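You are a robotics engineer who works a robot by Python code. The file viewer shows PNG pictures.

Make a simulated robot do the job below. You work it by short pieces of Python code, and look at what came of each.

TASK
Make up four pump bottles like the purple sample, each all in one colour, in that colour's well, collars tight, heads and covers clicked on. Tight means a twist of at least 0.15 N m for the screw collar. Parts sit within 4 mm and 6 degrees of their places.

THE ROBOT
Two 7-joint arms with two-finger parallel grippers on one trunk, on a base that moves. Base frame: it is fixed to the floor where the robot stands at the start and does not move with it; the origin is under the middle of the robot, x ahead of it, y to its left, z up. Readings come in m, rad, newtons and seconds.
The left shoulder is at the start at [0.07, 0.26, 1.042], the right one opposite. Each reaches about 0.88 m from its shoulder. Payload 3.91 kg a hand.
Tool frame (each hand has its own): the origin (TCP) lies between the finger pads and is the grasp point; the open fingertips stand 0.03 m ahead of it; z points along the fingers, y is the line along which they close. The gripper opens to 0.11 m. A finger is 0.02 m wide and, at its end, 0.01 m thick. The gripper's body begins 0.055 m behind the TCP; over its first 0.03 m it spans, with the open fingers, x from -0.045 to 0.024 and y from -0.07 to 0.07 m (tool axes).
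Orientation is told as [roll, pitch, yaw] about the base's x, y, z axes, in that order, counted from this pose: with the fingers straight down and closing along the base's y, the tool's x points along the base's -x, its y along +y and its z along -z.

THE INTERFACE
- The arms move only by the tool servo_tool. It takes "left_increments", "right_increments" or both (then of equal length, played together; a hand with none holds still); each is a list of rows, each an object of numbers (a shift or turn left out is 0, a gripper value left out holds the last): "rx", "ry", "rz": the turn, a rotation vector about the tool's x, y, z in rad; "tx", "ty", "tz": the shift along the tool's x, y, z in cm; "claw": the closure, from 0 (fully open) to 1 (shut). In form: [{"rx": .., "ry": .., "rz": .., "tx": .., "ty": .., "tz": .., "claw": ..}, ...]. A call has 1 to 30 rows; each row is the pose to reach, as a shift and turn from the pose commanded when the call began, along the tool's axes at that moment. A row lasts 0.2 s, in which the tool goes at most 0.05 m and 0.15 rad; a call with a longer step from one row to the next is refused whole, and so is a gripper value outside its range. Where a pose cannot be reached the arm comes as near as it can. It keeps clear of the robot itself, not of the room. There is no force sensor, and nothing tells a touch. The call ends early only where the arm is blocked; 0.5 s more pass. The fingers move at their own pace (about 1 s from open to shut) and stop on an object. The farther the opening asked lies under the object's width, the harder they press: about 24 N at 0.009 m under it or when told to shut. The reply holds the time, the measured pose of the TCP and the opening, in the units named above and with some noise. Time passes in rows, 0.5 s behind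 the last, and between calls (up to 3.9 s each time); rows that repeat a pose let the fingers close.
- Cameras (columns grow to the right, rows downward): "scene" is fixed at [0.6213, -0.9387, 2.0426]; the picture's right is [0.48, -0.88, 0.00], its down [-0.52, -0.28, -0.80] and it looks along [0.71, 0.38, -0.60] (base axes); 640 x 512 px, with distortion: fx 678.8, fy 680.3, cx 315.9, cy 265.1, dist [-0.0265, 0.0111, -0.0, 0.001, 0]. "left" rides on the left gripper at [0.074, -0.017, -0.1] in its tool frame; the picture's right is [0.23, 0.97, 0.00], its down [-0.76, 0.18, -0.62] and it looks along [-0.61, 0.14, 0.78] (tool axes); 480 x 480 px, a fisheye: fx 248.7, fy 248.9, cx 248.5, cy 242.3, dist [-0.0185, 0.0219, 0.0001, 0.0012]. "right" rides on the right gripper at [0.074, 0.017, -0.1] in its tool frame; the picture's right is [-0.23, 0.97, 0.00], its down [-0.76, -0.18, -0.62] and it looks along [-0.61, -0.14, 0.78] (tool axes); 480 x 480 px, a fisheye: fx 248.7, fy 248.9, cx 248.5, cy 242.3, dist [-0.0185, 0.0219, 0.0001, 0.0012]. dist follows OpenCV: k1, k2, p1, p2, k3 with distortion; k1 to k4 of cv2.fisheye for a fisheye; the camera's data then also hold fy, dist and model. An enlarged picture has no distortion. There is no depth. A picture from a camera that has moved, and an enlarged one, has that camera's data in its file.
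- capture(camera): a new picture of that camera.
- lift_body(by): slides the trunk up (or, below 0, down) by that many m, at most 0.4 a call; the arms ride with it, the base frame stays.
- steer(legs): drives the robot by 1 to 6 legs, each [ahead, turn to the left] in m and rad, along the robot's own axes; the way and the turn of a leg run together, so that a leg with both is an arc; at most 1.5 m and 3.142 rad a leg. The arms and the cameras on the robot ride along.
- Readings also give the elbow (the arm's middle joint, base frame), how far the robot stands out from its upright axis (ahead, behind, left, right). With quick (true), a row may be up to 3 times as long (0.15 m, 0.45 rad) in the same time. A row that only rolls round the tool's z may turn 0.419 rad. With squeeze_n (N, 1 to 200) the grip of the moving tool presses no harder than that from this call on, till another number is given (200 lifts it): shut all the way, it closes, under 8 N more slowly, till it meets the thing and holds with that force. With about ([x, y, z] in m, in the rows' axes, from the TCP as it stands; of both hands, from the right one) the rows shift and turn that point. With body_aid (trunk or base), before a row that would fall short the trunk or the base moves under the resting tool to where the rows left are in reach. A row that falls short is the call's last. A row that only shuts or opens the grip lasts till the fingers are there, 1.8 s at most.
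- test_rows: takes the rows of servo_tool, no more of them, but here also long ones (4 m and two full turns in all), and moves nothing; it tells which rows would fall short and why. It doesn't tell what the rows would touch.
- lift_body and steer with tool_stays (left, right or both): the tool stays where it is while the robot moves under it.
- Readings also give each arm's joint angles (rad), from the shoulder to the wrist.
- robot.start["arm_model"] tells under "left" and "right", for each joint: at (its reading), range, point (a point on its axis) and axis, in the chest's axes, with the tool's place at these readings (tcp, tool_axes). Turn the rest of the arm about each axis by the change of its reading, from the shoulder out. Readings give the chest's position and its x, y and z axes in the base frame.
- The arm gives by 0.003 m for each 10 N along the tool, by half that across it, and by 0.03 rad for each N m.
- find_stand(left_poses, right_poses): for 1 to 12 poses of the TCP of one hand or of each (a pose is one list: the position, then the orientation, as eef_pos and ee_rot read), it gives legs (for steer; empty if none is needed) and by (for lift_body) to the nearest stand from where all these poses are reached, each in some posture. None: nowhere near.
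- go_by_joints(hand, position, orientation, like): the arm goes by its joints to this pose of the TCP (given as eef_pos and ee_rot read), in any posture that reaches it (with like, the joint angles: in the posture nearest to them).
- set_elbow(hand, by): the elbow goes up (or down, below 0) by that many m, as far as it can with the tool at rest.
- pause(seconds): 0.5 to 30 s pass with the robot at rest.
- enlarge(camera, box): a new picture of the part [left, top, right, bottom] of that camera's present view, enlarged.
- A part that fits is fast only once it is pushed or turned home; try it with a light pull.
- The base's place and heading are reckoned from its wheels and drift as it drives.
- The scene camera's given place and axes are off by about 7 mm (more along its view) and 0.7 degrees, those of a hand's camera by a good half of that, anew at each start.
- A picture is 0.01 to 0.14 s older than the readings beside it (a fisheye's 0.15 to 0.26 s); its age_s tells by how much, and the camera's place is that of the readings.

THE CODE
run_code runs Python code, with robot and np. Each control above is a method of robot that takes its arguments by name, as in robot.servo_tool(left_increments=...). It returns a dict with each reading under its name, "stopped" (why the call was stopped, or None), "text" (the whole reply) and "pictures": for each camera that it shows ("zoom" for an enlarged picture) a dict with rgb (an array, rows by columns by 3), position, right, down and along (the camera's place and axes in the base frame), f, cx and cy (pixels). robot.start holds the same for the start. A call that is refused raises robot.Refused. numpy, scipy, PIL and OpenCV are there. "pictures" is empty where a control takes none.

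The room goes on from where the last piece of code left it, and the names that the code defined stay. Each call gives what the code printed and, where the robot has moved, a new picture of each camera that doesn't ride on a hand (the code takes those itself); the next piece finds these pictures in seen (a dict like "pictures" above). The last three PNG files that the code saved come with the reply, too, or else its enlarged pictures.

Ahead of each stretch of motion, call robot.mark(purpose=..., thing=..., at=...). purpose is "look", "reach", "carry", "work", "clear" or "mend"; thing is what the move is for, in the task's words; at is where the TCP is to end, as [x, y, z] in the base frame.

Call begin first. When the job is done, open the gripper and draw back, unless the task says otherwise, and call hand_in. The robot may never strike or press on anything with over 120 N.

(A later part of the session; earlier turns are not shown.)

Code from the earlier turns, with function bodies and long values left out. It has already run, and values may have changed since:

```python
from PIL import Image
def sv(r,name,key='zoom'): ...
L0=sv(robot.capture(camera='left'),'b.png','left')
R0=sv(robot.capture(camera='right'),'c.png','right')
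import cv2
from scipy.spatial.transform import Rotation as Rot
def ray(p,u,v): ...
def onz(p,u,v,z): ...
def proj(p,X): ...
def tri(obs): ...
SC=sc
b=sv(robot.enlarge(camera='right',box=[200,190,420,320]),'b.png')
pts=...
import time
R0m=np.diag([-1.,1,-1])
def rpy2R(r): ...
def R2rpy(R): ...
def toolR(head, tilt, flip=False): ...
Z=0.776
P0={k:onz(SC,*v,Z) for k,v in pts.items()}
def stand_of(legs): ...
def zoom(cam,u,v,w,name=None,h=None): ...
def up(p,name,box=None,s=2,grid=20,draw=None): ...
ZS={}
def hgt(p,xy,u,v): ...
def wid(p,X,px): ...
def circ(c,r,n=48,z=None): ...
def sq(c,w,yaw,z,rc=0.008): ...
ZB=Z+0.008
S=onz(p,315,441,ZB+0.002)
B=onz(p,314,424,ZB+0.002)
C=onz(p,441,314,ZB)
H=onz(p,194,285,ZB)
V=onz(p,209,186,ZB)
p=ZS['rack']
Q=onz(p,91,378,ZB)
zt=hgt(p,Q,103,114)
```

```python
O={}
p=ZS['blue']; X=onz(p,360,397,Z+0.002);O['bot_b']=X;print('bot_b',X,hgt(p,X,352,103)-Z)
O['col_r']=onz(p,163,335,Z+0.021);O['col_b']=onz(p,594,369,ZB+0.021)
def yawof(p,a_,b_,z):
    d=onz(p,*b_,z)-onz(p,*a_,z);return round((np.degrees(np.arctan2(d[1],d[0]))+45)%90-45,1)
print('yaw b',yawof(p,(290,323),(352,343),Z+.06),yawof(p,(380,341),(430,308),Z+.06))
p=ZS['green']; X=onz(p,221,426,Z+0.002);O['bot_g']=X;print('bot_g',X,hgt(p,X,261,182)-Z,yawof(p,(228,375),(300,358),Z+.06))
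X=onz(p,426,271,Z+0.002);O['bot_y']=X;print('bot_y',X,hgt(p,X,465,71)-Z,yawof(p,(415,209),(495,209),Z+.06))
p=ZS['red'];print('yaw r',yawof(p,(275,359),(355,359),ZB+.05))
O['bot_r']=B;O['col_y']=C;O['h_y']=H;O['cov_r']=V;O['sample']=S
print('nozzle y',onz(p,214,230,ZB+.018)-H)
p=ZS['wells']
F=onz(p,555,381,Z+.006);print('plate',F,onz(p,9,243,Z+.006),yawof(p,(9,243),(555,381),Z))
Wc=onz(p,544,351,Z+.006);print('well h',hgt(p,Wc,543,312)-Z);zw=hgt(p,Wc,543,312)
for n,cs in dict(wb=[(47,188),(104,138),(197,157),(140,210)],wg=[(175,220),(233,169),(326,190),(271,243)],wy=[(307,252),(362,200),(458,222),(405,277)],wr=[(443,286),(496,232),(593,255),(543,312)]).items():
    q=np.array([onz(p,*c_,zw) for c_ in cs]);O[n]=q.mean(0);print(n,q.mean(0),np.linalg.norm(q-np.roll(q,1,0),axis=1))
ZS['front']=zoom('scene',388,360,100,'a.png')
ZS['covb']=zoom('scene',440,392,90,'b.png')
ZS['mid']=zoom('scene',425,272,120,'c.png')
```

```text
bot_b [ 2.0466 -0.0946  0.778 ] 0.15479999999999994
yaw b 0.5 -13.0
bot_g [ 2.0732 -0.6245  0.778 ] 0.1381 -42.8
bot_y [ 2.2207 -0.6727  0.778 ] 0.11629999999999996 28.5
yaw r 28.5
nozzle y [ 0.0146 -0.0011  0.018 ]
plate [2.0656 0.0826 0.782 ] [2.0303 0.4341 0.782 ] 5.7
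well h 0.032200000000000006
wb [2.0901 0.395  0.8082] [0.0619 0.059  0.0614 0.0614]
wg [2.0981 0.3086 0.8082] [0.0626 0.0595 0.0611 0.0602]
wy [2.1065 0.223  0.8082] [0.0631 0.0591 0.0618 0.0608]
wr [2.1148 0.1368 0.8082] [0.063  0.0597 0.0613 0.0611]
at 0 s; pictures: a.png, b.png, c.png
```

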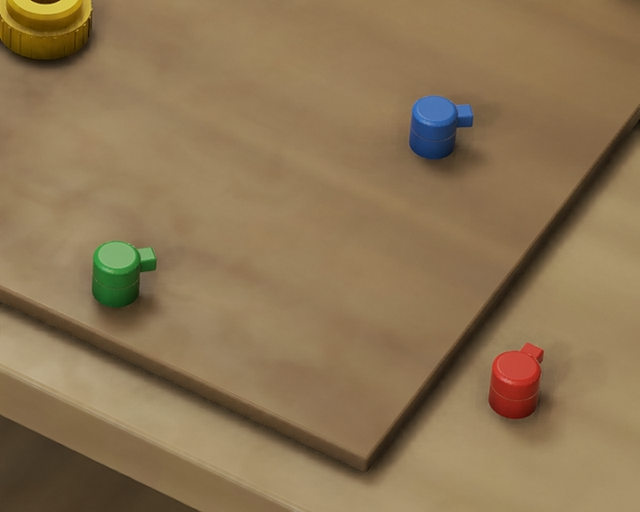

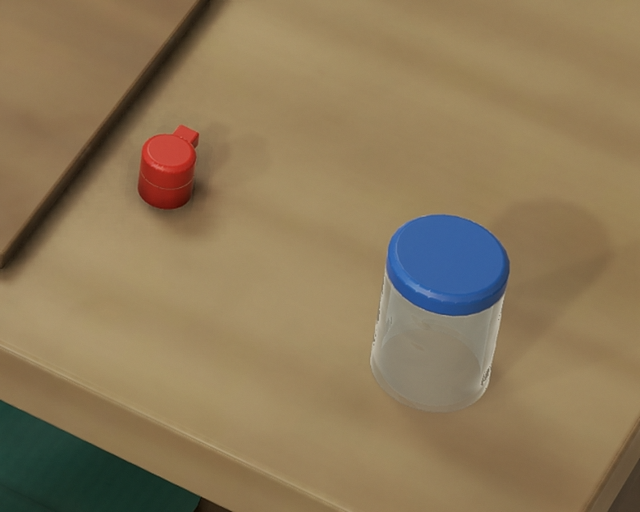

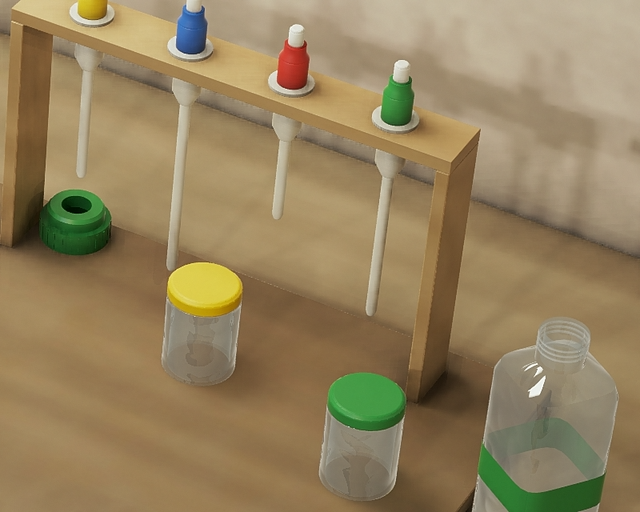

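```python
p=ZS['front']
O['h_g']=onz(p,117,256,ZB+.02);O['h_b']=onz(p,435,109,ZB+.02);O['h_r']=onz(p,516,366,Z+.02)
for k,uv,z in [('h_g',(149,255),ZB),('h_b',(465,111),ZB),('h_r',(533,351),Z)]:
    d=onz(p,*uv,z+.0185)-O[k];print(k,O[k],'nozzle',np.degrees(np.arctan2(d[1],d[0])).round())
Bc=onz(p,367,472,Z);print('board corner',Bc,hgt(p,Bc,367,459)-Z)
O['cov_b']=onz(ZS['covb'],449,255,Z+.056)
p=ZS['mid'];O['cov_y']=onz(p,205,283,ZB+.056);O['cov_g']=onz(p,367,395,ZB+.056);O['col_g']=onz(p,76,205,ZB+.021)
for k,uv in dict(p_y=(92,12),p_b=(191,47),p_r=(291,82),p_g=(396,119)).items(): O[k]=onz(p,*uv,0.947)
for k,v in O.items(): print(k,v)
AM=robot.start['arm_model']
def rodr(a_,t):
    K=np.array([[0,-a_[2],a_[1]],[a_[2],0,-a_[0]],[-a_[1],a_[0],0]]);return np.eye(3)+np.sin(t)*K+(1-np.cos(t))*K@K
AMn={h:dict(at=np.array(m['at']),rng=np.array(m['range']),pt=np.array(m['point']),ax=np.array(m['axis'])/np.linalg.norm(m['axis'],axis=1)[:,None],tcp=np.array(m['tcp']),R=Rot.from_matrix(np.array(m['tool_axes']).T).as_matrix()) for h,m in AM.items()}
def fk(h,q):
    m=AMn[h];R=np.eye(3);t=np.zeros(3);P=[];A=[]
    for i in range(7):
        P.append(R@m['pt'][i]+t);A.append(R@m['ax'][i])
        Ri=rodr(m['ax'][i],q[i]-m['at'][i]);t=t+R@(m['pt'][i]-Ri@m['pt'][i]);R=R@Ri
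    return R@m['tcp']+t,R@m['R'],np.array(P),np.array(A)
def Rz(a_): return rodr([0,0,1.],a_)
def ik(h,pos,R,ch,q0,it=80,pull=0.0):
    # ch = (x,y,z,heading rad) of the chest
    Rc=Rz(ch[3]);pt=Rc.T@(np.array(pos)-np.array(ch[:3]));Rt=Rc.T@R;m=AMn[h];q=np.array(q0,float);lo=m['rng'][:,0]+.01;hi=m['rng'][:,1]-.01
    for k in range(it):
        x,Rx,P,A=fk(h,q);e=np.r_[pt-x,0.3*cv2.Rodrigues(Rt@Rx.T)[0].ravel()]
        J=np.r_[np.cross(A,x-P).T,0.3*A.T]
        n=np.linalg.norm(e)
        if n<2e-4 and (pull==0 or k>it-20): break
        if n>0.1: e=e*0.1/n
        w=np.ones(7)
        for _ in range(2):
            Jw=J*w;Ji=Jw.T@np.linalg.inv(Jw@Jw.T+1e-4*np.eye(6));dq=Ji@e
            if pull and k<it-20:
                u=(q-(lo+hi)/2)/((hi-lo)/2);g=-pull*u**3*w;dq=dq+(g-Ji@(Jw@g))
            bad=((q+dq<lo)|(q+dq>hi))&(w>0)
            if not bad.any(): break
            w[bad]=0
        q=np.clip(q+dq,lo,hi)
    x,Rx,P,A=fk(h,q);err=np.linalg.norm(np.r_[pt-x,0.3*cv2.Rodrigues(Rt@Rx.T)[0].ravel()])
    return q,err,(P@Rc.T+np.array(ch[:3]))
def margin(h,q): m=AMn[h];return float(np.min(np.minimum(q-m['rng'][:,0],m['rng'][:,1]-q)))
rs=np.random.RandomState(0)
def iks(h,pos,R,ch,n=10):
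    out=[]
    for i in range(n):
        m=AMn[h];q0=m['at'] if i==0 else rs.uniform(m['rng'][:,0]*.8,m['rng'][:,1]*.8)
        q,e,P=ik(h,pos,R,ch,q0,pull=0.15)
        if e<1e-3 and all(np.abs(q-o[0]).max()>0.3 for o in out): out.append((q,margin(h,q),P[3]))
    return sorted(out,key=lambda o:-o[1])
for h in ('left','right'):
    x,R,P,A=fk(h,np.zeros(7));print(h,'zero',x,R.T,P,A,sep='\n')
ch=(1.43,-0.80,1.15,np.radians(-20))
t0=time.time()
for nm,pos,R in [('spot',[1.95,-0.74,0.92],toolR(-20,0)),('spot f',[1.95,-0.74,0.92],toolR(160,0)),('col_r',[2.01,-0.02,0.81],toolR(50,15))]:
    print(nm)
    for o in iks('left',pos,R,ch,14): print('  ',o[0].round(2),round(o[1],2),o[2].round(2))
print('right')
for o in iks('right',[1.95,-0.75,0.835],toolR(60,90),ch,14): print('  ',o[0].round(2),round(o[1],2),o[2].round(2))
print(time.time()-t0)
```

```text
h_g [ 1.7786 -0.4293  0.804 ] nozzle -52.0
h_b [ 1.9208 -0.5087  0.804 ] nozzle -60.0
h_r [ 1.8059 -0.5911  0.796 ] nozzle -11.0
board corner [ 1.7439 -0.5554  0.776 ] 0.007199999999999984
bot_b [ 2.0466 -0.0946  0.778 ]
col_r [ 2.0229 -0.0103  0.797 ]
col_b [ 2.0807 -0.1904  0.805 ]
bot_g [ 2.0732 -0.6245  0.778 ]
bot_y [ 2.2207 -0.6727  0.778 ]
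bot_r [ 1.828  -0.3187  0.786 ]
col_y [ 1.9095 -0.3321  0.784 ]
h_y [ 1.8784 -0.2387  0.784 ]
cov_r [ 1.9344 -0.2147  0.784 ]
sample [ 2.1687 -0.183   0.786 ]
wb [2.0901 0.395  0.8082]
wg [2.0981 0.3086 0.8082]
wy [2.1065 0.223  0.8082]
wr [2.1148 0.1368 0.8082]
h_g [ 1.7786 -0.4293  0.804 ]
h_b [ 1.9208 -0.5087  0.804 ]
h_r [ 1.8059 -0.5911  0.796 ]
cov_b [ 1.7718 -0.7023  0.832 ]
cov_y [ 2.1169 -0.4169  0.84  ]
cov_g [ 2.068  -0.5286  0.84  ]
col_g [ 2.1935 -0.3077  0.805 ]
p_y [ 2.1816 -0.314   0.947 ]
p_b [ 2.1755 -0.3755  0.947 ]
p_r [ 2.1699 -0.4357  0.947 ]
p_g [ 2.1639 -0.4972  0.947 ]
left
zero
[ 0.0699  0.2602 -0.878 ]
[[-1.      0.     -0.0003]
 [ 0.      1.      0.0002]
 [ 0.0003  0.0002 -1.    ]]
[[ 0.0698  0.1877  0.0001]
 [ 0.0698  0.2601  0.0001]
 [ 0.0697  0.2601 -0.1134]
 [ 0.1008  0.2602 -0.3783]
 [ 0.0698  0.2602 -0.6104]
 [ 0.0699  0.2602 -0.688 ]
 [ 0.0699  0.2602 -0.743 ]]
[[ 0.     -1.     -0.0001]
 [ 1.      0.0001  0.0002]
 [-0.0002 -0.0001  1.    ]
 [-0.     -1.     -0.0002]
 [ 1.     -0.      0.0003]
 [ 0.     -1.     -0.0002]
 [-0.0003 -0.0002  1.    ]]
right
zero
[ 0.0699 -0.2601 -0.878 ]
[[-1.     -0.0001 -0.    ]
 [-0.0001  1.      0.0001]
 [ 0.      0.0001 -1.    ]]
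[[ 0.0698 -0.1878  0.0001]
 [ 0.0698 -0.2602  0.0001]
 [ 0.0697 -0.2602 -0.1134]
 [ 0.1008 -0.2602 -0.3784]
 [ 0.0698 -0.2601 -0.6105]
 [ 0.0698 -0.2601 -0.688 ]
 [ 0.0699 -0.2601 -0.743 ]]
[[ 0.     -1.     -0.0001]
 [-1.     -0.0001 -0.0001]
 [ 0.0001  0.0002 -1.    ]
 [ 0.     -1.     -0.0001]
 [-1.     -0.     -0.0001]
 [ 0.     -1.     -0.0001]
 [ 0.      0.0001 -1.    ]]
spot
   [ 1.92  0.59 -1.97  2.06 -1.26  0.16 -0.13] 0.21 [ 1.94 -0.51  1.25]
spot f
   [ 1.8   0.62 -1.78  2.05 -1.42  0.13  2.99] 0.01 [ 1.95 -0.51  1.22]
col_r
   [ 0.83  1.03  0.96  0.33  0.72 -1.17  2.36] 0.3 [ 1.83 -0.31  1.05]
   [ 1.27  1.26 -2.28  0.29 -0.74  0.73 -0.81] 0.25 [ 1.82 -0.29  1.09]
right
   [ 0.88  0.07 -1.64  1.39  0.18  0.11 -2.23] 0.47 [ 1.68 -1.16  0.91]
3.9718666076660156
at 0 s; pictures: none, as the robot has not moved
```

```python
qL=np.array([1.9,0.6,-1.95,2.0,-1.2,0.16,-0.13]);qR=np.array([0.88,0.07,-1.64,1.39,0.18,0.11,-2.23])
def tip2tcp(tip,R): return np.array(tip)-0.03*R[:,2]
SP=np.array([1.95,-0.738])
def poses():
    L=[]
    for k,z,hd,tl in [('bot_r',.872,30,0),('bot_b',.92,40,15),('bot_g',.90,0,0),('bot_y',.88,-5,15),('col_r',.78,52,25),('col_b',.787,40,10),('col_y',.787,35,0),('cov_y',.81,20,0),('cov_b',.8,-20,0),('h_g',.79,-52,0),('h_r',.78,-11,0),('p_y',.95,20,20),('p_b',.95,20,20),('p_b',1.11,20,20),('col_g',.79,55,65)]:
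        R=toolR(hd,tl);L.append((k,tip2tcp([O[k][0],O[k][1],z],R),R))
    for z,hd,tl in [(.86,-20,0),(.96,-20,0),(1.09,0,20),(.93,0,20),(.86,0,25)]:
        R=toolR(hd,tl);L.append(('spot%.2f/%d'%(z,tl),tip2tcp([*SP,z],R),R))
    return L
for ch in [(1.40,-0.80,1.08,np.radians(-25)),(1.40,-0.80,1.16,np.radians(-25)),(1.40,-0.80,1.24,np.radians(-25)),(1.40,-0.80,1.16,np.radians(-10))]:
    print(ch)
    s=''
    for k,pos,R in poses():
        q,e,P=ik('left',pos,R,ch,qL,pull=0.15);s+='%s e%.3f m%.2f j4 %.1f elz %.2f | '%(k,e,margin('left',q),q[3],P[3][2])
    print(s)
    for hd in (45,60,85):
        q,e,P=ik('right',[*SP,.835],toolR(hd,90),ch,qR,pull=.15);print('  right',hd,q.round(2),round(e,4),P[3].round(2))
```

```text
(1.4, -0.8, 1.08, np.float64(-0.4363323129985824))
bot_r e0.291 m0.01 j4 2.5 elz 1.30 | bot_b e0.005 m0.01 j4 0.3 elz 1.16 | bot_g e0.000 m0.01 j4 1.5 elz 1.21 | bot_y e0.000 m0.10 j4 0.9 elz 1.16 | col_r e0.000 m0.35 j4 0.4 elz 1.06 | col_b e0.000 m0.04 j4 0.7 elz 1.08 | col_y e0.312 m0.01 j4 1.8 elz 1.11 | cov_y e0.000 m0.01 j4 1.1 elz 1.13 | cov_b e0.069 m0.01 j4 2.4 elz 1.26 | h_g e0.061 m0.01 j4 2.3 elz 1.10 | h_r e0.075 m0.01 j4 2.3 elz 1.18 | p_y e0.000 m0.01 j4 0.8 elz 1.18 | p_b e0.000 m0.02 j4 1.1 elz 1.19 | p_b e0.041 m0.01 j4 0.9 elz 1.28 | col_g e0.000 m0.35 j4 1.3 elz 1.00 | spot0.86/0 e0.000 m0.14 j4 2.0 elz 1.20 | spot0.96/0 e0.000 m0.09 j4 2.0 elz 1.27 | spot1.09/20 e0.000 m0.02 j4 2.1 elz 1.36 | spot0.93/20 e0.000 m0.11 j4 2.3 elz 1.27 | spot0.86/25 e0.000 m0.12 j4 2.4 elz 1.24 | 
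  right 45 [ 0.96 -0.09 -1.66  1.44  0.29 -0.25 -2.19] 0.0 [ 1.66 -1.14  0.86]
  right 60 [ 1.02 -0.08 -1.62  1.33  0.09  0.09 -2.1 ] 0.0 [ 1.67 -1.15  0.88]
  right 85 [ 1.16 -0.2  -1.72  0.92  0.01  0.77 -1.97] 0.0 [ 1.7  -1.11  0.93]
(1.4, -0.8, 1.16, np.float64(-0.4363323129985824))
bot_r e0.262 m0.01 j4 2.5 elz 1.28 | bot_b e0.000 m0.07 j4 0.2 elz 1.19 | bot_g e0.000 m0.07 j4 1.6 elz 1.23 | bot_y e0.000 m0.17 j4 0.9 elz 1.18 | col_r e0.000 m0.37 j4 0.4 elz 1.10 | col_b e0.000 m0.26 j4 0.6 elz 1.12 | col_y e0.000 m0.45 j4 1.9 elz 1.21 | cov_y e0.000 m0.09 j4 1.0 elz 1.15 | cov_b e0.056 m0.01 j4 2.3 elz 1.24 | h_g e0.249 m0.01 j4 2.5 elz 1.22 | h_r e0.053 m0.05 j4 2.3 elz 1.09 | p_y e0.000 m0.02 j4 0.9 elz 1.19 | p_b e0.000 m0.01 j4 1.1 elz 1.19 | p_b e0.000 m0.01 j4 1.0 elz 1.33 | col_g e0.000 m0.75 j4 1.2 elz 1.04 | spot0.86/0 e0.000 m0.18 j4 2.0 elz 1.22 | spot0.96/0 e0.000 m0.14 j4 2.0 elz 1.30 | spot1.09/20 e0.000 m0.06 j4 2.2 elz 1.40 | spot0.93/20 e0.000 m0.14 j4 2.3 elz 1.30 | spot0.86/25 e0.000 m0.15 j4 2.3 elz 1.25 | 
  right 45 [ 0.84 -0.13 -1.71  1.22  0.36 -0.05 -2.24] 0.0 [ 1.63 -1.11  0.91]
  right 60 [ 0.91 -0.13 -1.69  1.1   0.18  0.27 -2.15] 0.0 [ 1.65 -1.12  0.93]
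  right 85 [ 1.02 -0.34 -1.81  0.55  0.1   0.99 -2.  ] 0.0 [ 1.68 -1.05  0.97]
(1.4, -0.8, 1.24, np.float64(-0.4363323129985824))
bot_r e0.000 m0.43 j4 2.1 elz 1.35 | bot_b e0.000 m0.25 j4 0.4 elz 1.22 | bot_g e0.000 m0.14 j4 1.5 elz 1.25 | bot_y e0.000 m0.26 j4 0.8 elz 1.20 | col_r e0.003 m0.11 j4 0.1 elz 1.09 | col_b e0.000 m0.45 j4 0.5 elz 1.16 | col_y e0.000 m0.59 j4 1.7 elz 1.24 | cov_y e0.000 m0.22 j4 0.9 elz 1.18 | cov_b e0.000 m0.10 j4 2.4 elz 1.17 | h_g e0.000 m0.24 j4 2.3 elz 1.24 | h_r e0.000 m0.18 j4 2.3 elz 1.14 | p_y e0.000 m0.20 j4 0.9 elz 1.23 | p_b e0.000 m0.16 j4 1.2 elz 1.23 | p_b e0.000 m0.02 j4 1.1 elz 1.35 | col_g e0.000 m0.85 j4 1.0 elz 1.08 | spot0.86/0 e0.000 m0.22 j4 1.9 elz 1.23 | spot0.96/0 e0.000 m0.17 j4 2.0 elz 1.32 | spot1.09/20 e0.000 m0.11 j4 2.3 elz 1.43 | spot0.93/20 e0.000 m0.16 j4 2.3 elz 1.31 | spot0.86/25 e0.000 m0.15 j4 2.2 elz 1.24 | 
  right 45 [ 0.71 -0.22 -1.73  0.88  0.41  0.19 -2.24] 0.0 [ 1.61 -1.06  0.96]
  right 60 [ 0.79 -0.25 -1.74  0.71  0.26  0.52 -2.17] 0.0 [ 1.63 -1.06  0.98]
  right 85 [ 0.89 -0.34 -1.85  0.43  0.25  1.03 -1.98] 0.0412 [ 1.66 -1.04  1.02]
(1.4, -0.8, 1.16, np.float64(-0.17453292519943295))
bot_r e0.040 m0.01 j4 2.0 elz 1.21 | bot_b e0.000 m0.09 j4 0.4 elz 1.19 | bot_g e0.000 m0.16 j4 1.2 elz 1.24 | bot_y e0.000 m0.02 j4 0.3 elz 1.16 | col_r e0.000 m0.20 j4 0.3 elz 1.08 | col_b e0.000 m0.28 j4 0.4 elz 1.12 | col_y e0.000 m0.10 j4 1.7 elz 1.13 | cov_y e0.000 m0.23 j4 0.6 elz 1.15 | cov_b e0.000 m0.15 j4 2.4 elz 1.19 | h_g e0.000 m0.06 j4 2.4 elz 1.13 | h_r e0.000 m0.18 j4 2.3 elz 1.15 | p_y e0.000 m0.19 j4 0.5 elz 1.21 | p_b e0.000 m0.12 j4 0.8 elz 1.21 | p_b e0.000 m0.03 j4 0.6 elz 1.32 | col_g e0.000 m0.80 j4 0.9 elz 1.03 | spot0.86/0 e0.000 m0.25 j4 1.7 elz 1.23 | spot0.96/0 e0.000 m0.23 j4 1.7 elz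 1.31 | spot1.09/20 e0.000 m0.18 j4 1.9 elz 1.41 | spot0.93/20 e0.000 m0.22 j4 2.0 elz 1.30 | spot0.86/25 e0.000 m0.21 j4 2.1 elz 1.24 | 
  right 45 [ 0.79  0.15 -1.63  1.49  0.49 -0.21 -2.34] 0.0 [ 1.68 -1.14  0.89]
  right 60 [ 0.87  0.19 -1.61  1.41  0.26  0.08 -2.22] 0.0 [ 1.7  -1.16  0.92]
  right 85 [ 1.02  0.11 -1.7   1.09  0.1   0.66 -2.08] 0.0 [ 1.74 -1.14  0.96]
at 0 s; pictures: none, as the robot has not moved
```

```python
print(stand_of([[0.30,-0.95],[0.56,0],[0.45,0.95]]))
robot.mark(purpose='reach',thing='bottles and parts on the table (drive round the chair)',at=[2.0,-0.66,1.25])
r=robot.lift_body(by=0.19);print(r['stopped'])
r=robot.steer(legs=[[0.30,-0.95],[0.56,0],[0.45,0.95]]);print(r['text'])
def cap(h,name=None):
    r=robot.capture(camera=h);p=r['pictures'][h]
    if name: Image.fromarray(p['rgb']).save(name)
    return p
L1=cap('left','a.png');R1=cap('right','b.png')
```

```text
[ 0.968 -0.786  0.   ]
None
t: 11.7
left_eef_pos: [1.4859, -0.4964, 1.2491]
left_ee_rot: [0.0, -0.001, -0.018]
left_width: 0.1098
left_joint angles: [2.473, 0.494, -2.194, 1.599, -1.463, 0.761, 2.464]
left_elbow: [1.2723, -0.3728, 1.4882]
right_eef_pos: [1.3239, -0.9273, 1.2799]
right_ee_rot: [0.003, -0.001, -0.018]
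right_width: 0.1102
right_joint angles: [2.459, 0.403, -1.566, 2.066, -1.459, 0.885, -2.993]
right_elbow: [1.255, -1.1659, 1.5095]
trunk travel left (down, up): [-0.742, 0.198]
robot x, y, heading: [0.9678, -0.7836, -0.017]
stands out: [0.568, 0.284, 0.499, 0.439]
chest position: [0.9657, -0.7815, 1.2315]
chest axes: [[0.9998, -0.0199, 0.0005], [0.0199, 0.9998, 0.0004], [-0.0005, -0.0004, 1.0]]
at 12 s; pictures: scene, a.png, b.png
```

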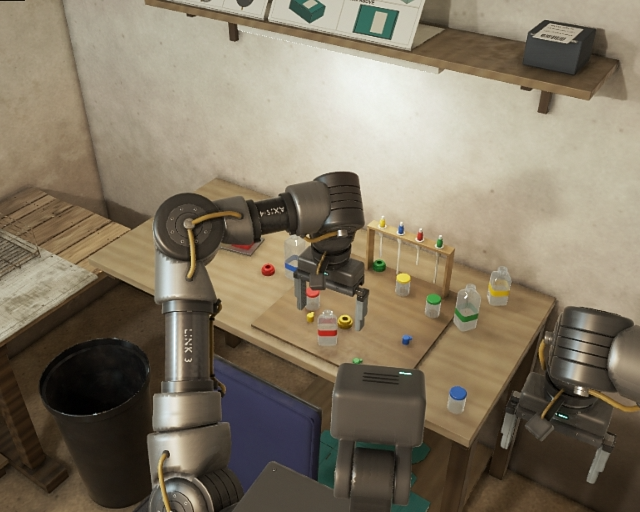

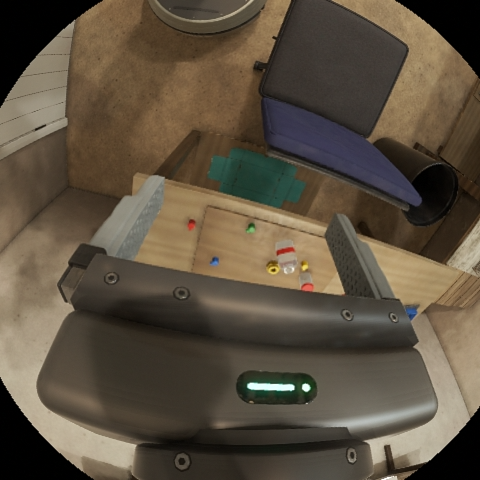

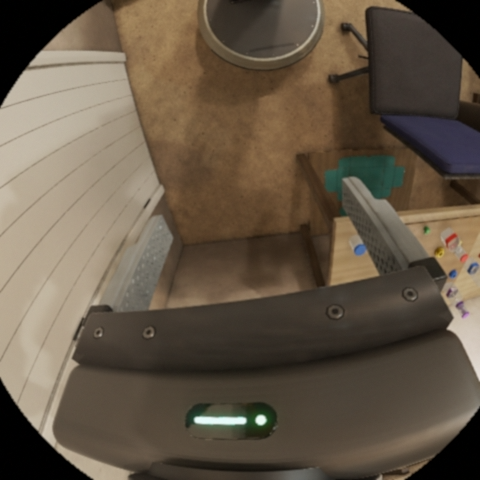

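```python
zl=zoom('left',250,245,140,'a.png');zr=zoom('right',400,215,150,'b.png');zw_=zoom('right',300,100,170,'c.png')
for k,a_,b_ in [('h_g',(251,228),(427,230)),('col_y',(273,269),(440,252))]:
    print(k,tri([(L1,*a_),(R1,*b_)]),onz(L1,*a_,0.80),onz(R1,*b_,0.80),O[k])
print('wheel',onz(R1,332,78,0.03),onz(L1,258,66,0.03),'leg',onz(R1,298,154,0),onz(L1,193,131,0),'corner',onz(R1,333,218,Z),onz(L1,135,174,Z),'base',onz(R1,265,70,0.08),onz(R1,198,15,0.08),onz(R1,326,15,.08))
for k in ['col_r','bot_y','rackL']:
  for tilt in (20,40):
    p=list(P0[k][:2])+[0.83]+list(R2rpy(toolR(30,tilt)))
    r=robot.find_stand(left_poses=[p]); print(k,tilt,stand_of(r['legs'])+[0.968,-0.784,-1] if r['legs'] else r['legs'],r['by'])
```

```text
h_g (array([ 1.7691, -0.4307,  0.8327]), [0.0005, 0.0005]) [ 1.7911 -0.4254  0.8   ] [ 1.8009 -0.4021  0.8   ] [ 1.7786 -0.4293  0.804 ]
col_y (array([ 1.893 , -0.3376,  0.8366]), [0.0011, 0.0011]) [ 1.9289 -0.3251  0.8   ] [ 1.9345 -0.2997  0.8   ] [ 1.9095 -0.3321  0.784 ]
wheel [ 1.3411 -0.4776  0.03  ] [ 1.3533 -0.4772  0.03  ] leg [ 1.7547 -0.7359  0.    ] [ 1.7662 -0.7475  0.    ] corner [ 1.6902 -0.7555  0.776 ] [ 1.6964 -0.7579  0.776 ] base [ 1.242  -0.8197  0.08  ] [ 0.8711 -1.0533  0.08  ] [ 1.0022 -0.4589  0.08  ]
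col_r 20 None None
col_r 40 None None
bot_y 20 [ 1.568 -1.01  -1.   ] -0.1
bot_y 40 [ 1.568 -1.01  -1.   ] 0.0
rackL 20 [ 1.943 -1.084 -1.   ] -0.1
rackL 40 [  1.418  -0.859 -31.023] -0.2
at 12 s; pictures: scene, a.png, b.png, c.png
```

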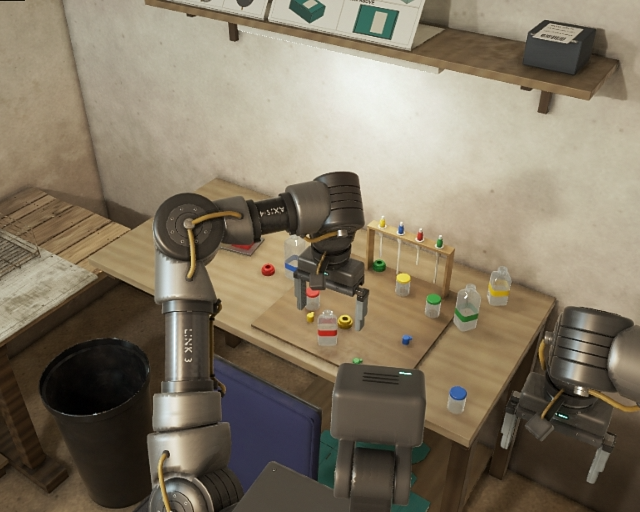

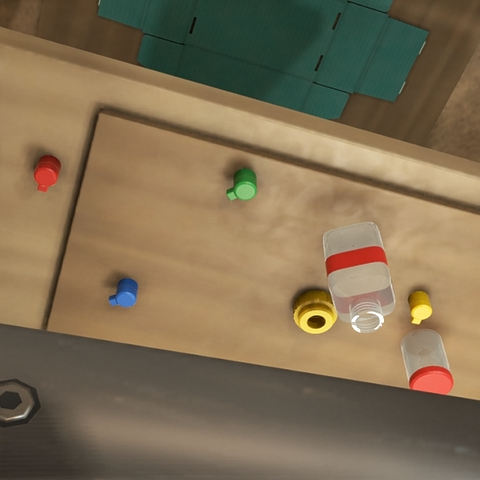

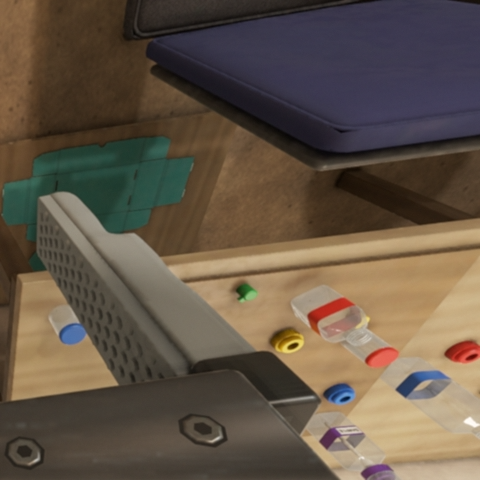

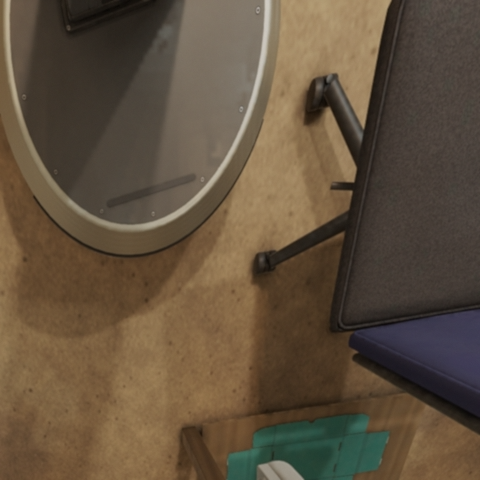

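```python
r=robot.steer(legs=[[0.06,-0.092],[0.41,0],[0,-0.16]]);print(r['text'])
L2=cap('left','a.png');R2=cap('right','b.png')
```

```text
t: 16.1
left_eef_pos: [2.0099, -0.6873, 1.249]
left_ee_rot: [-0.002, 0.0, -0.273]
left_width: 0.1098
left_joint angles: [2.473, 0.494, -2.194, 1.597, -1.464, 0.761, 2.463]
left_elbow: [1.8356, -0.5151, 1.4954]
right_eef_pos: [1.7438, -1.0633, 1.2813]
right_ee_rot: [0.001, -0.002, -0.277]
right_width: 0.1102
right_joint angles: [2.459, 0.405, -1.566, 2.068, -1.459, 0.883, -2.993]
right_elbow: [1.6169, -1.2806, 1.5108]
trunk travel left (down, up): [-0.742, 0.198]
robot x, y, heading: [1.4331, -0.833, -0.277]
stands out: [0.569, 0.284, 0.501, 0.437]
chest position: [1.4341, -0.8315, 1.2317]
chest axes: [[0.9627, -0.2706, 0.0002], [0.2706, 0.9627, -0.001], [0.0001, 0.0011, 1.0]]
at 16 s; pictures: scene, a.png, b.png
```

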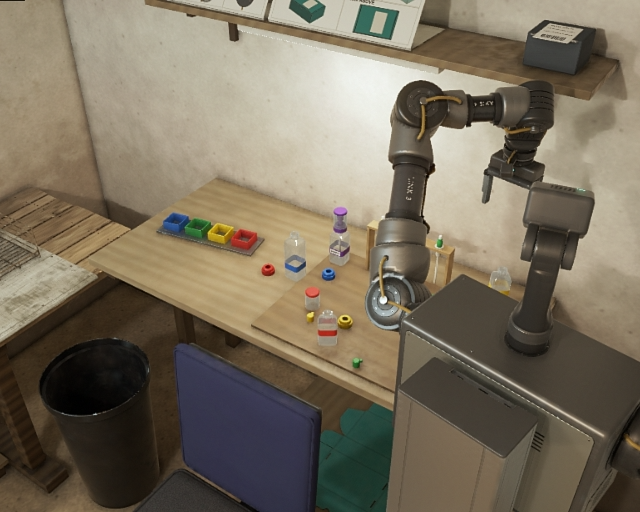

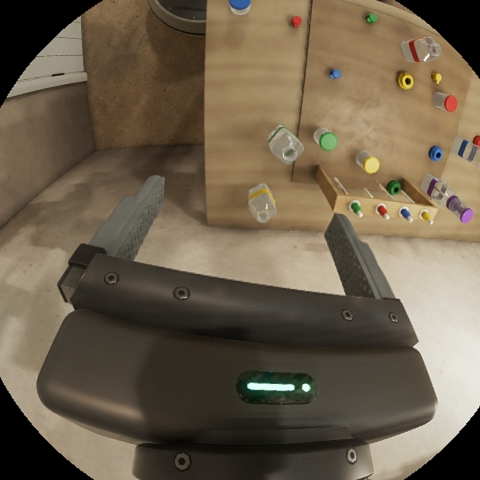

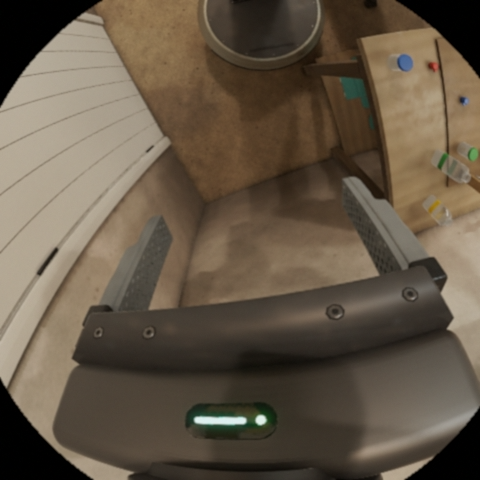

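```python
from scipy.optimize import least_squares
rr=[robot.capture(camera='left') for i in range(6)]
print(rr[0].keys())
print(np.array([r['pictures']['left']['position'] for r in rr]).std(0),np.array([r['pictures']['left']['along'] for r in rr]).std(0))
print([r.get('left_eef_pos') for r in rr],[r.get('t') for r in rr])
print(rr[0]['text'])
rz=robot.enlarge(camera='left',box=[300,100,420,220]);print(rz.keys(),rz['text'],rz['pictures']['zoom']['position'])
```

```text
dict_keys(['stopped', 'text', 'taken', 'pictures'])
[0. 0. 0.] [0. 0. 0.]
[None, None, None, None, None, None] [None, None, None, None, None, None]
taken
dict_keys(['stopped', 'text', '2.57 times; it has an f, cx and cy of its own', 'pictures']) 2.57 times; it has an f, cx and cy of its own [ 1.9361 -0.6825  1.35  ]
at 16 s; pictures: 094_zoom.png
```

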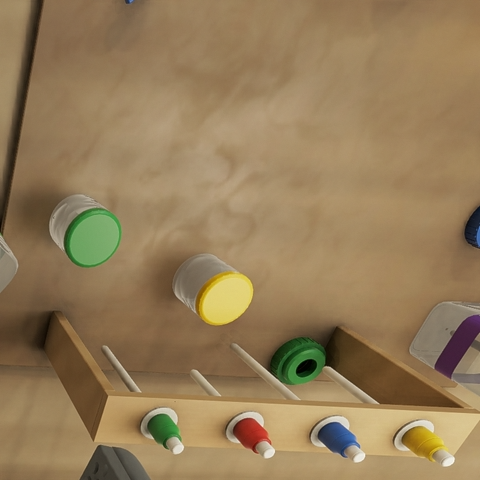

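```python
def camR(p):
    M=np.stack([p['right'],p['down'],p['along']],1);U,_,Vt=np.linalg.svd(M);return U@Vt
dat={'left':[(L0,[0.5148,0.2966,1.0572],[0,-0.002,0]),(L1,[1.4859,-0.4964,1.2491],[0,-0.001,-0.018]),(L2,[2.0099,-0.6873,1.249],[-0.002,0,-0.273])],
'right':[(R0,[0.3616,-0.1363,1.0891],[0.003,-0.003,0]),(R1,[1.3239,-0.9273,1.2799],[0.003,-0.001,-0.018]),(R2,[1.7438,-1.0633,1.2813],[0.001,-0.002,-0.277])]}
for h in dat:
    for p,x,e in dat[h]:
        R=rpy2R(e);print(h,R.T@(p['position']-np.array(x)),(R.T@camR(p)).T.ravel())
def colmask(rgb,c):
    im=cv2.GaussianBlur(rgb.astype(np.float32),(0,0),0.7)+6;R_,G_,B_=im[...,0],im[...,1],im[...,2]
    if c=='r': s=(R_-1.75*G_)/(R_+G_+B_)*4
    elif c=='g': s=(G_-1.12*np.maximum(R_,B_))/(R_+G_+B_)*6
    elif c=='b': s=(B_-1.15*R_)/(R_+G_+B_)*4
    elif c=='p': s=(np.minimum(B_,R_)-1.15*G_)/(R_+G_+B_)*6
    else: s=np.minimum((G_-1.62*B_)/(R_+G_+B_)*4,(G_-0.68*R_)/(R_+G_+B_)*10)
    return s
PROF=dict(col=[(.0205,0.001),(.0205,.013),(.0165,.0131),(.0165,.019),(.0150,.021)],
 cov=[(.0203,.049),(.0203,.0542),(.0185,.056)],
 h=[(.0097,.0005),(.0097,.0185),(.0082,.02)],
 p=[(.0082,.002),(.0082,.018),(.006,.0235),(.006,.026)])
def model_pts(kind,X,ax=None):
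    P=np.concatenate([circ([0,0,z],r_,40) for r_,z in PROF[kind]])
    if ax is not None: P=P@ax.T
    return P+np.array(X)
def blob(p,c,uv,rad):
    s=colmask(p['rgb'],c);s=cv2.resize(s,None,fx=2,fy=2,interpolation=cv2.INTER_LINEAR)
    m=cv2.morphologyEx((s>0).astype(np.uint8),cv2.MORPH_OPEN,np.ones((5,5),np.uint8))
    n,lab,st,cen=cv2.connectedComponentsWithStats(m)
    best=None
    for i in range(1,n):
        if st[i,4]<0.5*rad*rad: continue
        d=np.hypot(*((cen[i]+.5)/2-.5-uv))
        if best is None or d<best[0]: best=(d,i)
    if best is None: return None
    cs,_=cv2.findContours((lab==best[1]).astype(np.uint8),cv2.RETR_EXTERNAL,cv2.CHAIN_APPROX_NONE)
    return (np.concatenate(cs)[:,0,:]+.5)/2-.5
DIRS=np.stack([np.cos(np.arange(36)*np.pi/18),np.sin(np.arange(36)*np.pi/18)],1)
def supp(q): return (q@DIRS.T).max(0)
def fitsil(p,kind,c,X0,free_z=False):
    X0=np.array(X0,float);q=proj(p,model_pts(kind,X0));rad=np.sqrt(np.prod(np.ptp(q,axis=0)))/2
    ct=blob(p,c,q.mean(0),rad)
    if ct is None: return None
    so=supp(ct)
    def f(v):
        X=X0+[v[0],v[1],v[3] if free_z else 0];return supp(proj(p,model_pts(kind,X)))+v[2]*(0 if free_z else 1)-so
    v0=np.r_[(onz(p,*ct.mean(0),X0[2]+np.mean([z for _,z in PROF[kind]]))-X0)[:2],0,0]
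    s=least_squares(f,v0,loss='cauchy',f_scale=0.7,x_scale=[1e-3,1e-3,1,1e-3])
    X=X0+[s.x[0],s.x[1],s.x[3] if free_z else 0]
    return dict(X=X,ct=ct,grow=s.x[2],rms=float(np.median(np.abs(s.fun))),rad=rad)
CAL={'left':np.zeros(6),'right':np.zeros(6)}
def fix(p,h,cal=None):
    cal=CAL[h] if cal is None else cal
    raw=p.get('raw',p);q=dict(raw);q['raw']=raw;Rc=camR(raw);Rn=Rc@cv2.Rodrigues(np.array(cal[3:6],float))[0]
    q['position']=raw['position']+Rc@cal[:3];q['right'],q['down'],q['along']=Rn.T;return q
LASTF={}
def fish(h,name=None):
    p=fix(cap(h,name),h);LASTF[h]=p;return p
def look(h,X,size=0.08,name=None,minbox=80):
    p=fix(LASTF[h],h);uv=proj(p,X);w=int(max(minbox,min(300,size/np.linalg.norm(np.array(X)-p['position'])*249)))
    return fix(zoom(h,uv[0],uv[1],w,name),h)
BASE={k:np.array([O[k][0],O[k][1],z]) for k,z in dict(col_r=Z,col_b=ZB,col_y=ZB,col_g=ZB,cov_r=ZB,cov_y=ZB,cov_g=ZB,cov_b=Z,h_y=ZB,h_g=ZB,h_b=ZB,h_r=Z,p_y=.945,p_b=.945,p_r=.945,p_g=.945).items()}
OBS=[]
def survey(h,keys,tag,show=None,maxang=58):
    f=fish(h);ims=[]
    for k in keys:
        X=BASE[k];kind,c=k.split('_');Xc=X+[0,0,np.mean([z for _,z in PROF[kind]])]
        d=Xc-f['position'];uv=proj(f,Xc)
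        if np.degrees(np.arccos(d@f['along']/np.linalg.norm(d)))>maxang or not(12<uv[0]<468 and 12<uv[1]<285): continue
        p=look(h,Xc,0.075);r=fitsil(p,kind,c,X)
        if r is None: print(k,'none');continue
        print(k,r['X'][:2],'d',((r['X']-X)[:2]*1000).round(1),'grow %.1f med %.2f rad %.0f'%(r['grow'],r['rms'],r['rad']))
        OBS.append(dict(h=h,k=k,tag=tag,p={a_:b_ for a_,b_ in p['raw'].items() if a_!='rgb'},**r))
        o=p['rgb'].copy();cv2.polylines(o,[r['ct'].round().astype(np.int32)],True,(255,255,255),1);hull=cv2.convexHull(proj(p,model_pts(kind,r['X'])).round().astype(np.int32));cv2.polylines(o,[hull],True,(255,0,255),1)
        cc=r['ct'].mean(0);w=max(50,r['rad']*2);M=np.array([[100/w,0,100-cc[0]*100/w],[0,100/w,100-cc[1]*100/w]]);o=cv2.warpAffine(o,M,(200,200));cv2.putText(o,k,(3,14),0,.5,(255,255,255),1);ims.append(o)
    if show and ims:
        while len(ims)%4: ims.append(np.zeros((200,200,3),np.uint8))
        Image.fromarray(np.vstack([np.hstack(ims[i:i+4]) for i in range(0,len(ims),4)])).save(show)
survey('left',list(BASE),'L2','a.png')
survey('right',list(BASE),'R2','b.png')
```

```text
left [ 0.0726 -0.0163 -0.1024] [ 0.228   0.9737 -0.0016 -0.7626  0.1775 -0.6221 -0.6054  0.143   0.783 ]
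left [ 0.0728 -0.0175 -0.1002] [ 0.2248  0.9744 -0.0006 -0.7628  0.1755 -0.6224 -0.6064  0.1404  0.7827]
left [ 0.0724 -0.0155 -0.101 ] [ 0.2271  0.9739 -0.001  -0.7625  0.1772 -0.6223 -0.6059  0.142   0.7828]
right [ 0.0728  0.0171 -0.1025] [-0.2257  0.9742  0.0024 -0.7644 -0.1756 -0.6204 -0.6039 -0.1419  0.7843]
right [ 0.0744  0.0183 -0.1008] [-0.2288  0.9735  0.0003 -0.7613 -0.1787 -0.6233 -0.6067 -0.1429  0.782 ]
right [ 0.0735  0.0182 -0.0999] [-0.2238  0.9746  0.0004 -0.7626 -0.1748 -0.6227 -0.6069 -0.1397  0.7824]
col_b [ 2.0891 -0.1736] d [ 8.4 16.7] grow 0.2 med 0.26 rad 31
col_y [ 1.9141 -0.3169] d [ 4.6 15.2] grow 2.0 med 0.35 rad 37
col_g [ 2.2041 -0.2928] d [10.6 14.9] grow 0.9 med 0.25 rad 36
cov_r [ 1.9412 -0.1983] d [ 6.8 16.4] grow 0.2 med 0.10 rad 21
cov_y [ 2.1262 -0.403 ] d [ 9.3 13.9] grow 1.9 med 0.24 rad 42
cov_g [ 2.0754 -0.5167] d [ 7.4 12. ] grow 1.0 med 0.16 rad 48
h_y [ 1.8842 -0.2229] d [ 5.8 15.8] grow 1.6 med 0.17 rad 15
h_b [ 1.9257 -0.4964] d [ 4.9 12.4] grow 0.2 med 0.28 rad 22
h_r [ 1.8102 -0.5798] d [ 4.3 11.3] grow 0.9 med 0.60 rad 25
p_y [ 2.1919 -0.2952] d [10.3 18.8] grow 0.4 med 0.30 rad 25
p_b [ 2.1853 -0.3577] d [ 9.8 17.7] grow -0.5 med 0.30 rad 27
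p_r [ 2.1794 -0.4204] d [ 9.5 15.3] grow -0.5 med 0.36 rad 29
p_g [ 2.1734 -0.4826] d [ 9.5 14.6] grow -0.1 med 0.33 rad 31
cov_g [ 2.0878 -0.4953] d [19.8 33.3] grow 1.0 med 0.19 rad 30
cov_b [ 1.7794 -0.6748] d [ 7.6 27.5] grow 0.1 med 0.06 rad 21
h_b [ 1.9348 -0.4752] d [13.9 33.5] grow -0.5 med 0.19 rad 12
h_r [ 1.8172 -0.5606] d [11.3 30.5] grow 0.5 med 0.30 rad 15
at 16 s; pictures: a.png, b.png
```

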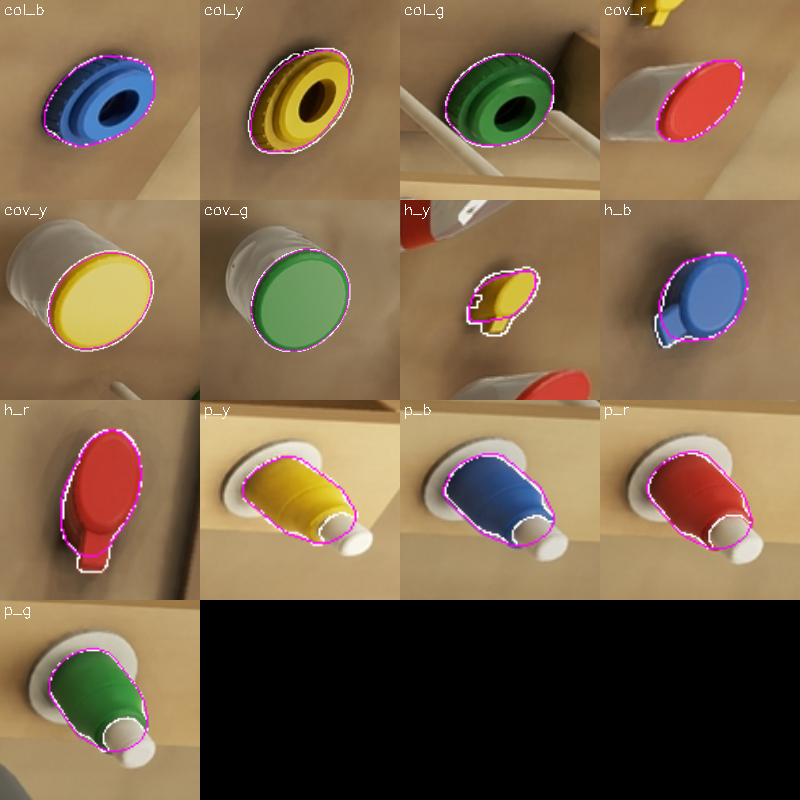

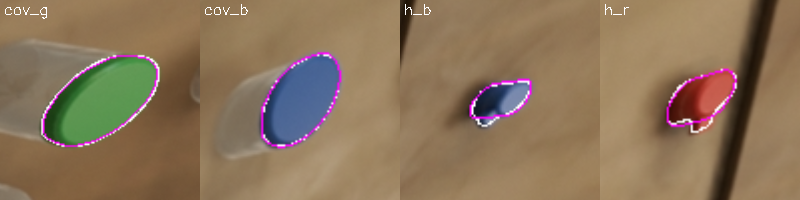

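```python
from scipy.spatial.transform import Slerp
MNT={h:[] for h in ('left','right')}
for h in dat:
    for p,x,e in dat[h]:
        R=rpy2R(e);MNT[h].append((R.T@(p['position']-np.array(x)),R.T@camR(p)))
def mount(h):
    # both hands are mirror images: pool them
    S_=np.diag([1.,-1,1]);Sc=np.diag([-1.,1,1]);o='right' if h=='left' else 'left'
    ts=[t for t,_ in MNT[h]];Rs=[R for _,R in MNT[h]]
    if len(ts)<25: ts=ts+[S_@t for t,_ in MNT[o]];Rs=Rs+[S_@R@Sc for _,R in MNT[o]]
    return np.mean(ts,0),Rot.from_matrix(np.array(Rs)).mean().as_matrix()
def toolpose(p,h):
    raw=p.get('raw',p);t,Rm=mount(h);R=camR(raw)@Rm.T;return raw['position']-R@t,R
ST={'r':r}
POSE={}
def update(r,log=True):
    ST['r']=r
    for h in ('left','right'):
        p=fish(h);R=rpy2R(r[h+'_ee_rot'])
        if log: MNT[h].append((R.T@(p['raw']['position']-np.array(r[h+'_eef_pos'])),R.T@camR(p['raw'])))
        POSE[h]=toolpose(p,h)
update(r,False)
def ht(R):
    z=R[:,2];y=R[:,1];hd=np.degrees(np.arctan2(y[0],-y[1]));f=np.array([np.cos(np.radians(hd)),np.sin(np.radians(hd)),0])
    return round((hd+180)%360-180,2),round(np.degrees(np.arctan2(z@f,-z[2])),2),round(np.degrees(np.arcsin(y[2])),2)
def status(hs=('left','right')):
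    r=ST['r']
    for h in hs: print(h,POSE[h][0],'head/tilt/lean',*ht(POSE[h][1]),'w',r[h+'_width'],'q',np.round(r[h+'_joint angles'],2).tolist(),'elb',np.round(r[h+'_elbow'],2).tolist())
    if r['stopped']: print('STOPPED',r['stopped'])
def rv(R): return Rot.from_matrix(R).as_rotvec()
def dense(start,wps,blend=0.04):
    W=[start]+list(wps);P=np.array([w[0] for w in W],float);Rs=[w[1] for w in W]
    seg=[max(np.linalg.norm(P[i+1]-P[i]),np.linalg.norm(rv(Rs[i].T@Rs[i+1]))*0.3,1e-6) for i in range(len(W)-1)]
    s=np.r_[0,np.cumsum(seg)];sl=Slerp(s,Rot.from_matrix(np.array(Rs)))
    def lin(u): u=min(max(u,0),s[-1]);return np.array([np.interp(u,s,P[:,j]) for j in range(3)]),sl(u).as_matrix()
    out=[]
    for u in np.linspace(0,s[-1],300):
        x,R=lin(u)
        for i in range(1,len(W)-1):
            b_=min(blend,seg[i-1]*.49,seg[i]*.49)
            if abs(u-s[i])<b_:
                t=(u-s[i]+b_)/(2*b_);xa,Ra=lin(s[i]-b_+t*b_);xb,Rb=lin(s[i]+t*b_)
                x=(1-t)*xa+t*xb;R=Ra@Rot.from_rotvec(t*rv(Ra.T@Rb)).as_matrix()
        out.append((x,R))
    return out
def timed(D,v,w,n=None,ramp=2.5):
    c=np.r_[0,np.cumsum([max(np.linalg.norm(D[i+1][0]-D[i][0])/v,np.linalg.norm(rv(D[i][1].T@D[i+1][1]))/w,1e-9) for i in range(len(D)-1)])]
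    N=max(2,int(np.ceil(c[-1]+ramp)) if c[-1]>ramp else int(np.ceil(2*np.sqrt(c[-1]*ramp))))
    if n is None: return N
    t=np.arange(n)+.5;sp=np.minimum(1,np.minimum(t,n-t)/ramp);u=np.cumsum(sp)/sp.sum()*c[-1]
    out=[]
    for x in u:
        f=np.interp(x,c,np.arange(len(D)));i=min(int(f),len(D)-2);f-=i
        out.append((D[i][0]*(1-f)+D[i+1][0]*f,D[i][1]@Rot.from_rotvec(f*rv(D[i][1].T@D[i+1][1])).as_matrix()))
    return out
def mkrow(start,x,R,claw=None):
    t=start[1].T@(x-start[0])*100;w=rv(start[1].T@R);d=dict(tx=t[0],ty=t[1],tz=t[2],rx=w[0],ry=w[1],rz=w[2])
    if claw is not None: d['claw']=claw
    return {k:round(float(x_),5) for k,x_ in d.items()}
def clawof(w): return float(np.clip(1-w/0.11,0,1))
def chest():
    r=ST['r'];a_=np.array(r['chest axes']);return (*r['chest position'],r['robot x, y, heading'][2])
def simulate(h,T):
    q=np.array(ST['r'][h+'_joint angles']);wor=(0,9,9)
    for x,R in T:
        q,e,P=ik(h,x,R,chest(),q,it=40,pull=0.03);wor=(max(wor[0],e),min(wor[1],margin(h,q)),min(wor[2],P[3][2]))
    return q.round(2),np.round(wor,3)
def move(left=None,right=None,lw=None,rw=None,v=0.045,w=0.14,test=False,blend=0.04,wat=0,quiet=False,**kw):
    # left/right: list of (pos,R) waypoints; lw/rw: opening to take on the way (from fraction wat of the path on)
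    Ds={h:dense(POSE[h],x,blend) for h,x in (('left',left),('right',right)) if x is not None}
    n=max(timed(D,v,w) for D in Ds.values());T={h:timed(D,v,w,n) for h,D in Ds.items()}
    wd={'left':lw,'right':rw}
    for h in wd:
        if wd[h] is not None and h not in T: T[h]=[POSE[h]]*n
    if test:
        for h in Ds:
            print(h,n,'rows; sim',*simulate(h,T[h]))
        idx=np.unique(np.linspace(0,n-1,min(n,30)).round().astype(int))
        print(robot.test_rows(**{h+'_increments':[mkrow(POSE[h],*T[h][i]) for i in idx] for h in Ds})['text']);return
    starts={h:POSE[h] for h in T};parts=np.array_split(np.arange(n),int(np.ceil(n/30)))
    for idx in parts:
        a_={h+'_increments':[mkrow(starts[h],*T[h][i],clawof(wd[h]) if (wd[h] is not None and i>=wat*(n-1)) else None) for i in idx] for h in T}
        r=robot.servo_tool(**a_,**kw);starts={h:T[h][idx[-1]] for h in T}
        if r['stopped']: break
    update(r)
    extra=[l for l in r['text'].split('\n') if not any(l.startswith(k) for k in ('t:','left_','right_','trunk','robot x','stands','chest'))]
    if extra: print(extra)
    for h in Ds:
        x,R=Ds[h][-1];print(h,'n',n,'err mm',((POSE[h][0]-x)*1000).round(1),'deg',np.degrees(rv(POSE[h][1]@R.T)).round(2))
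    if not quiet: status(list(T))
    return r
def W(x,y,z,hd,tl=0): return (np.array([x,y,z],float),toolR(hd,tl))
status()
move(left=[W(1.93,-0.50,1.12,100)],right=[W(1.80,-0.96,1.08,112,45)],test=True)
move(left=[W(1.93,-0.50,1.12,100),W(1.835,-0.305,1.0,35)],right=[W(1.80,-0.96,1.08,112,45),W(1.91,-0.80,0.90,60,90)],test=True)
```

```text
left [ 2.0111 -0.6858  1.2488] head/tilt/lean 164.4 -0.01 -0.12 w 0.1098 q [2.47, 0.49, -2.19, 1.6, -1.46, 0.76, 2.46] elb [1.84, -0.52, 1.5]
right [ 1.7439 -1.0619  1.2801] head/tilt/lean 164.28 -0.16 0.08 w 0.1102 q [2.46, 0.4, -1.57, 2.07, -1.46, 0.88, -2.99] elb [1.62, -1.28, 1.51]
left 11 rows; sim [ 2.65  1.08 -2.44  2.14 -1.46  0.43  1.33] [0.    0.01  1.392]
right 11 rows; sim [ 1.7   0.48 -1.61  2.   -0.85  0.57 -2.04] [0.    0.052 1.277]
every row is in reach
left 20 rows; sim [ 2.96  1.31 -2.56  2.5  -1.46  0.34  0.61] [0.238 0.01  1.33 ]
right 20 rows; sim [ 0.71  0.24 -1.49  1.6   0.1   0.04 -2.41] [0.    0.051 0.949]
left hand would fall short: row 12, 13, 14, 15, 16, 17, 18, 19, 20 (row 12: joint 3, 5 at its end (1 is at the shoulder); short by 0.022 m and 0.105 rad; another posture of the arm reaches the last pose; with body_aid the robot looks for a place from which the rows are in reach)
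at 16 s; pictures: scene
```

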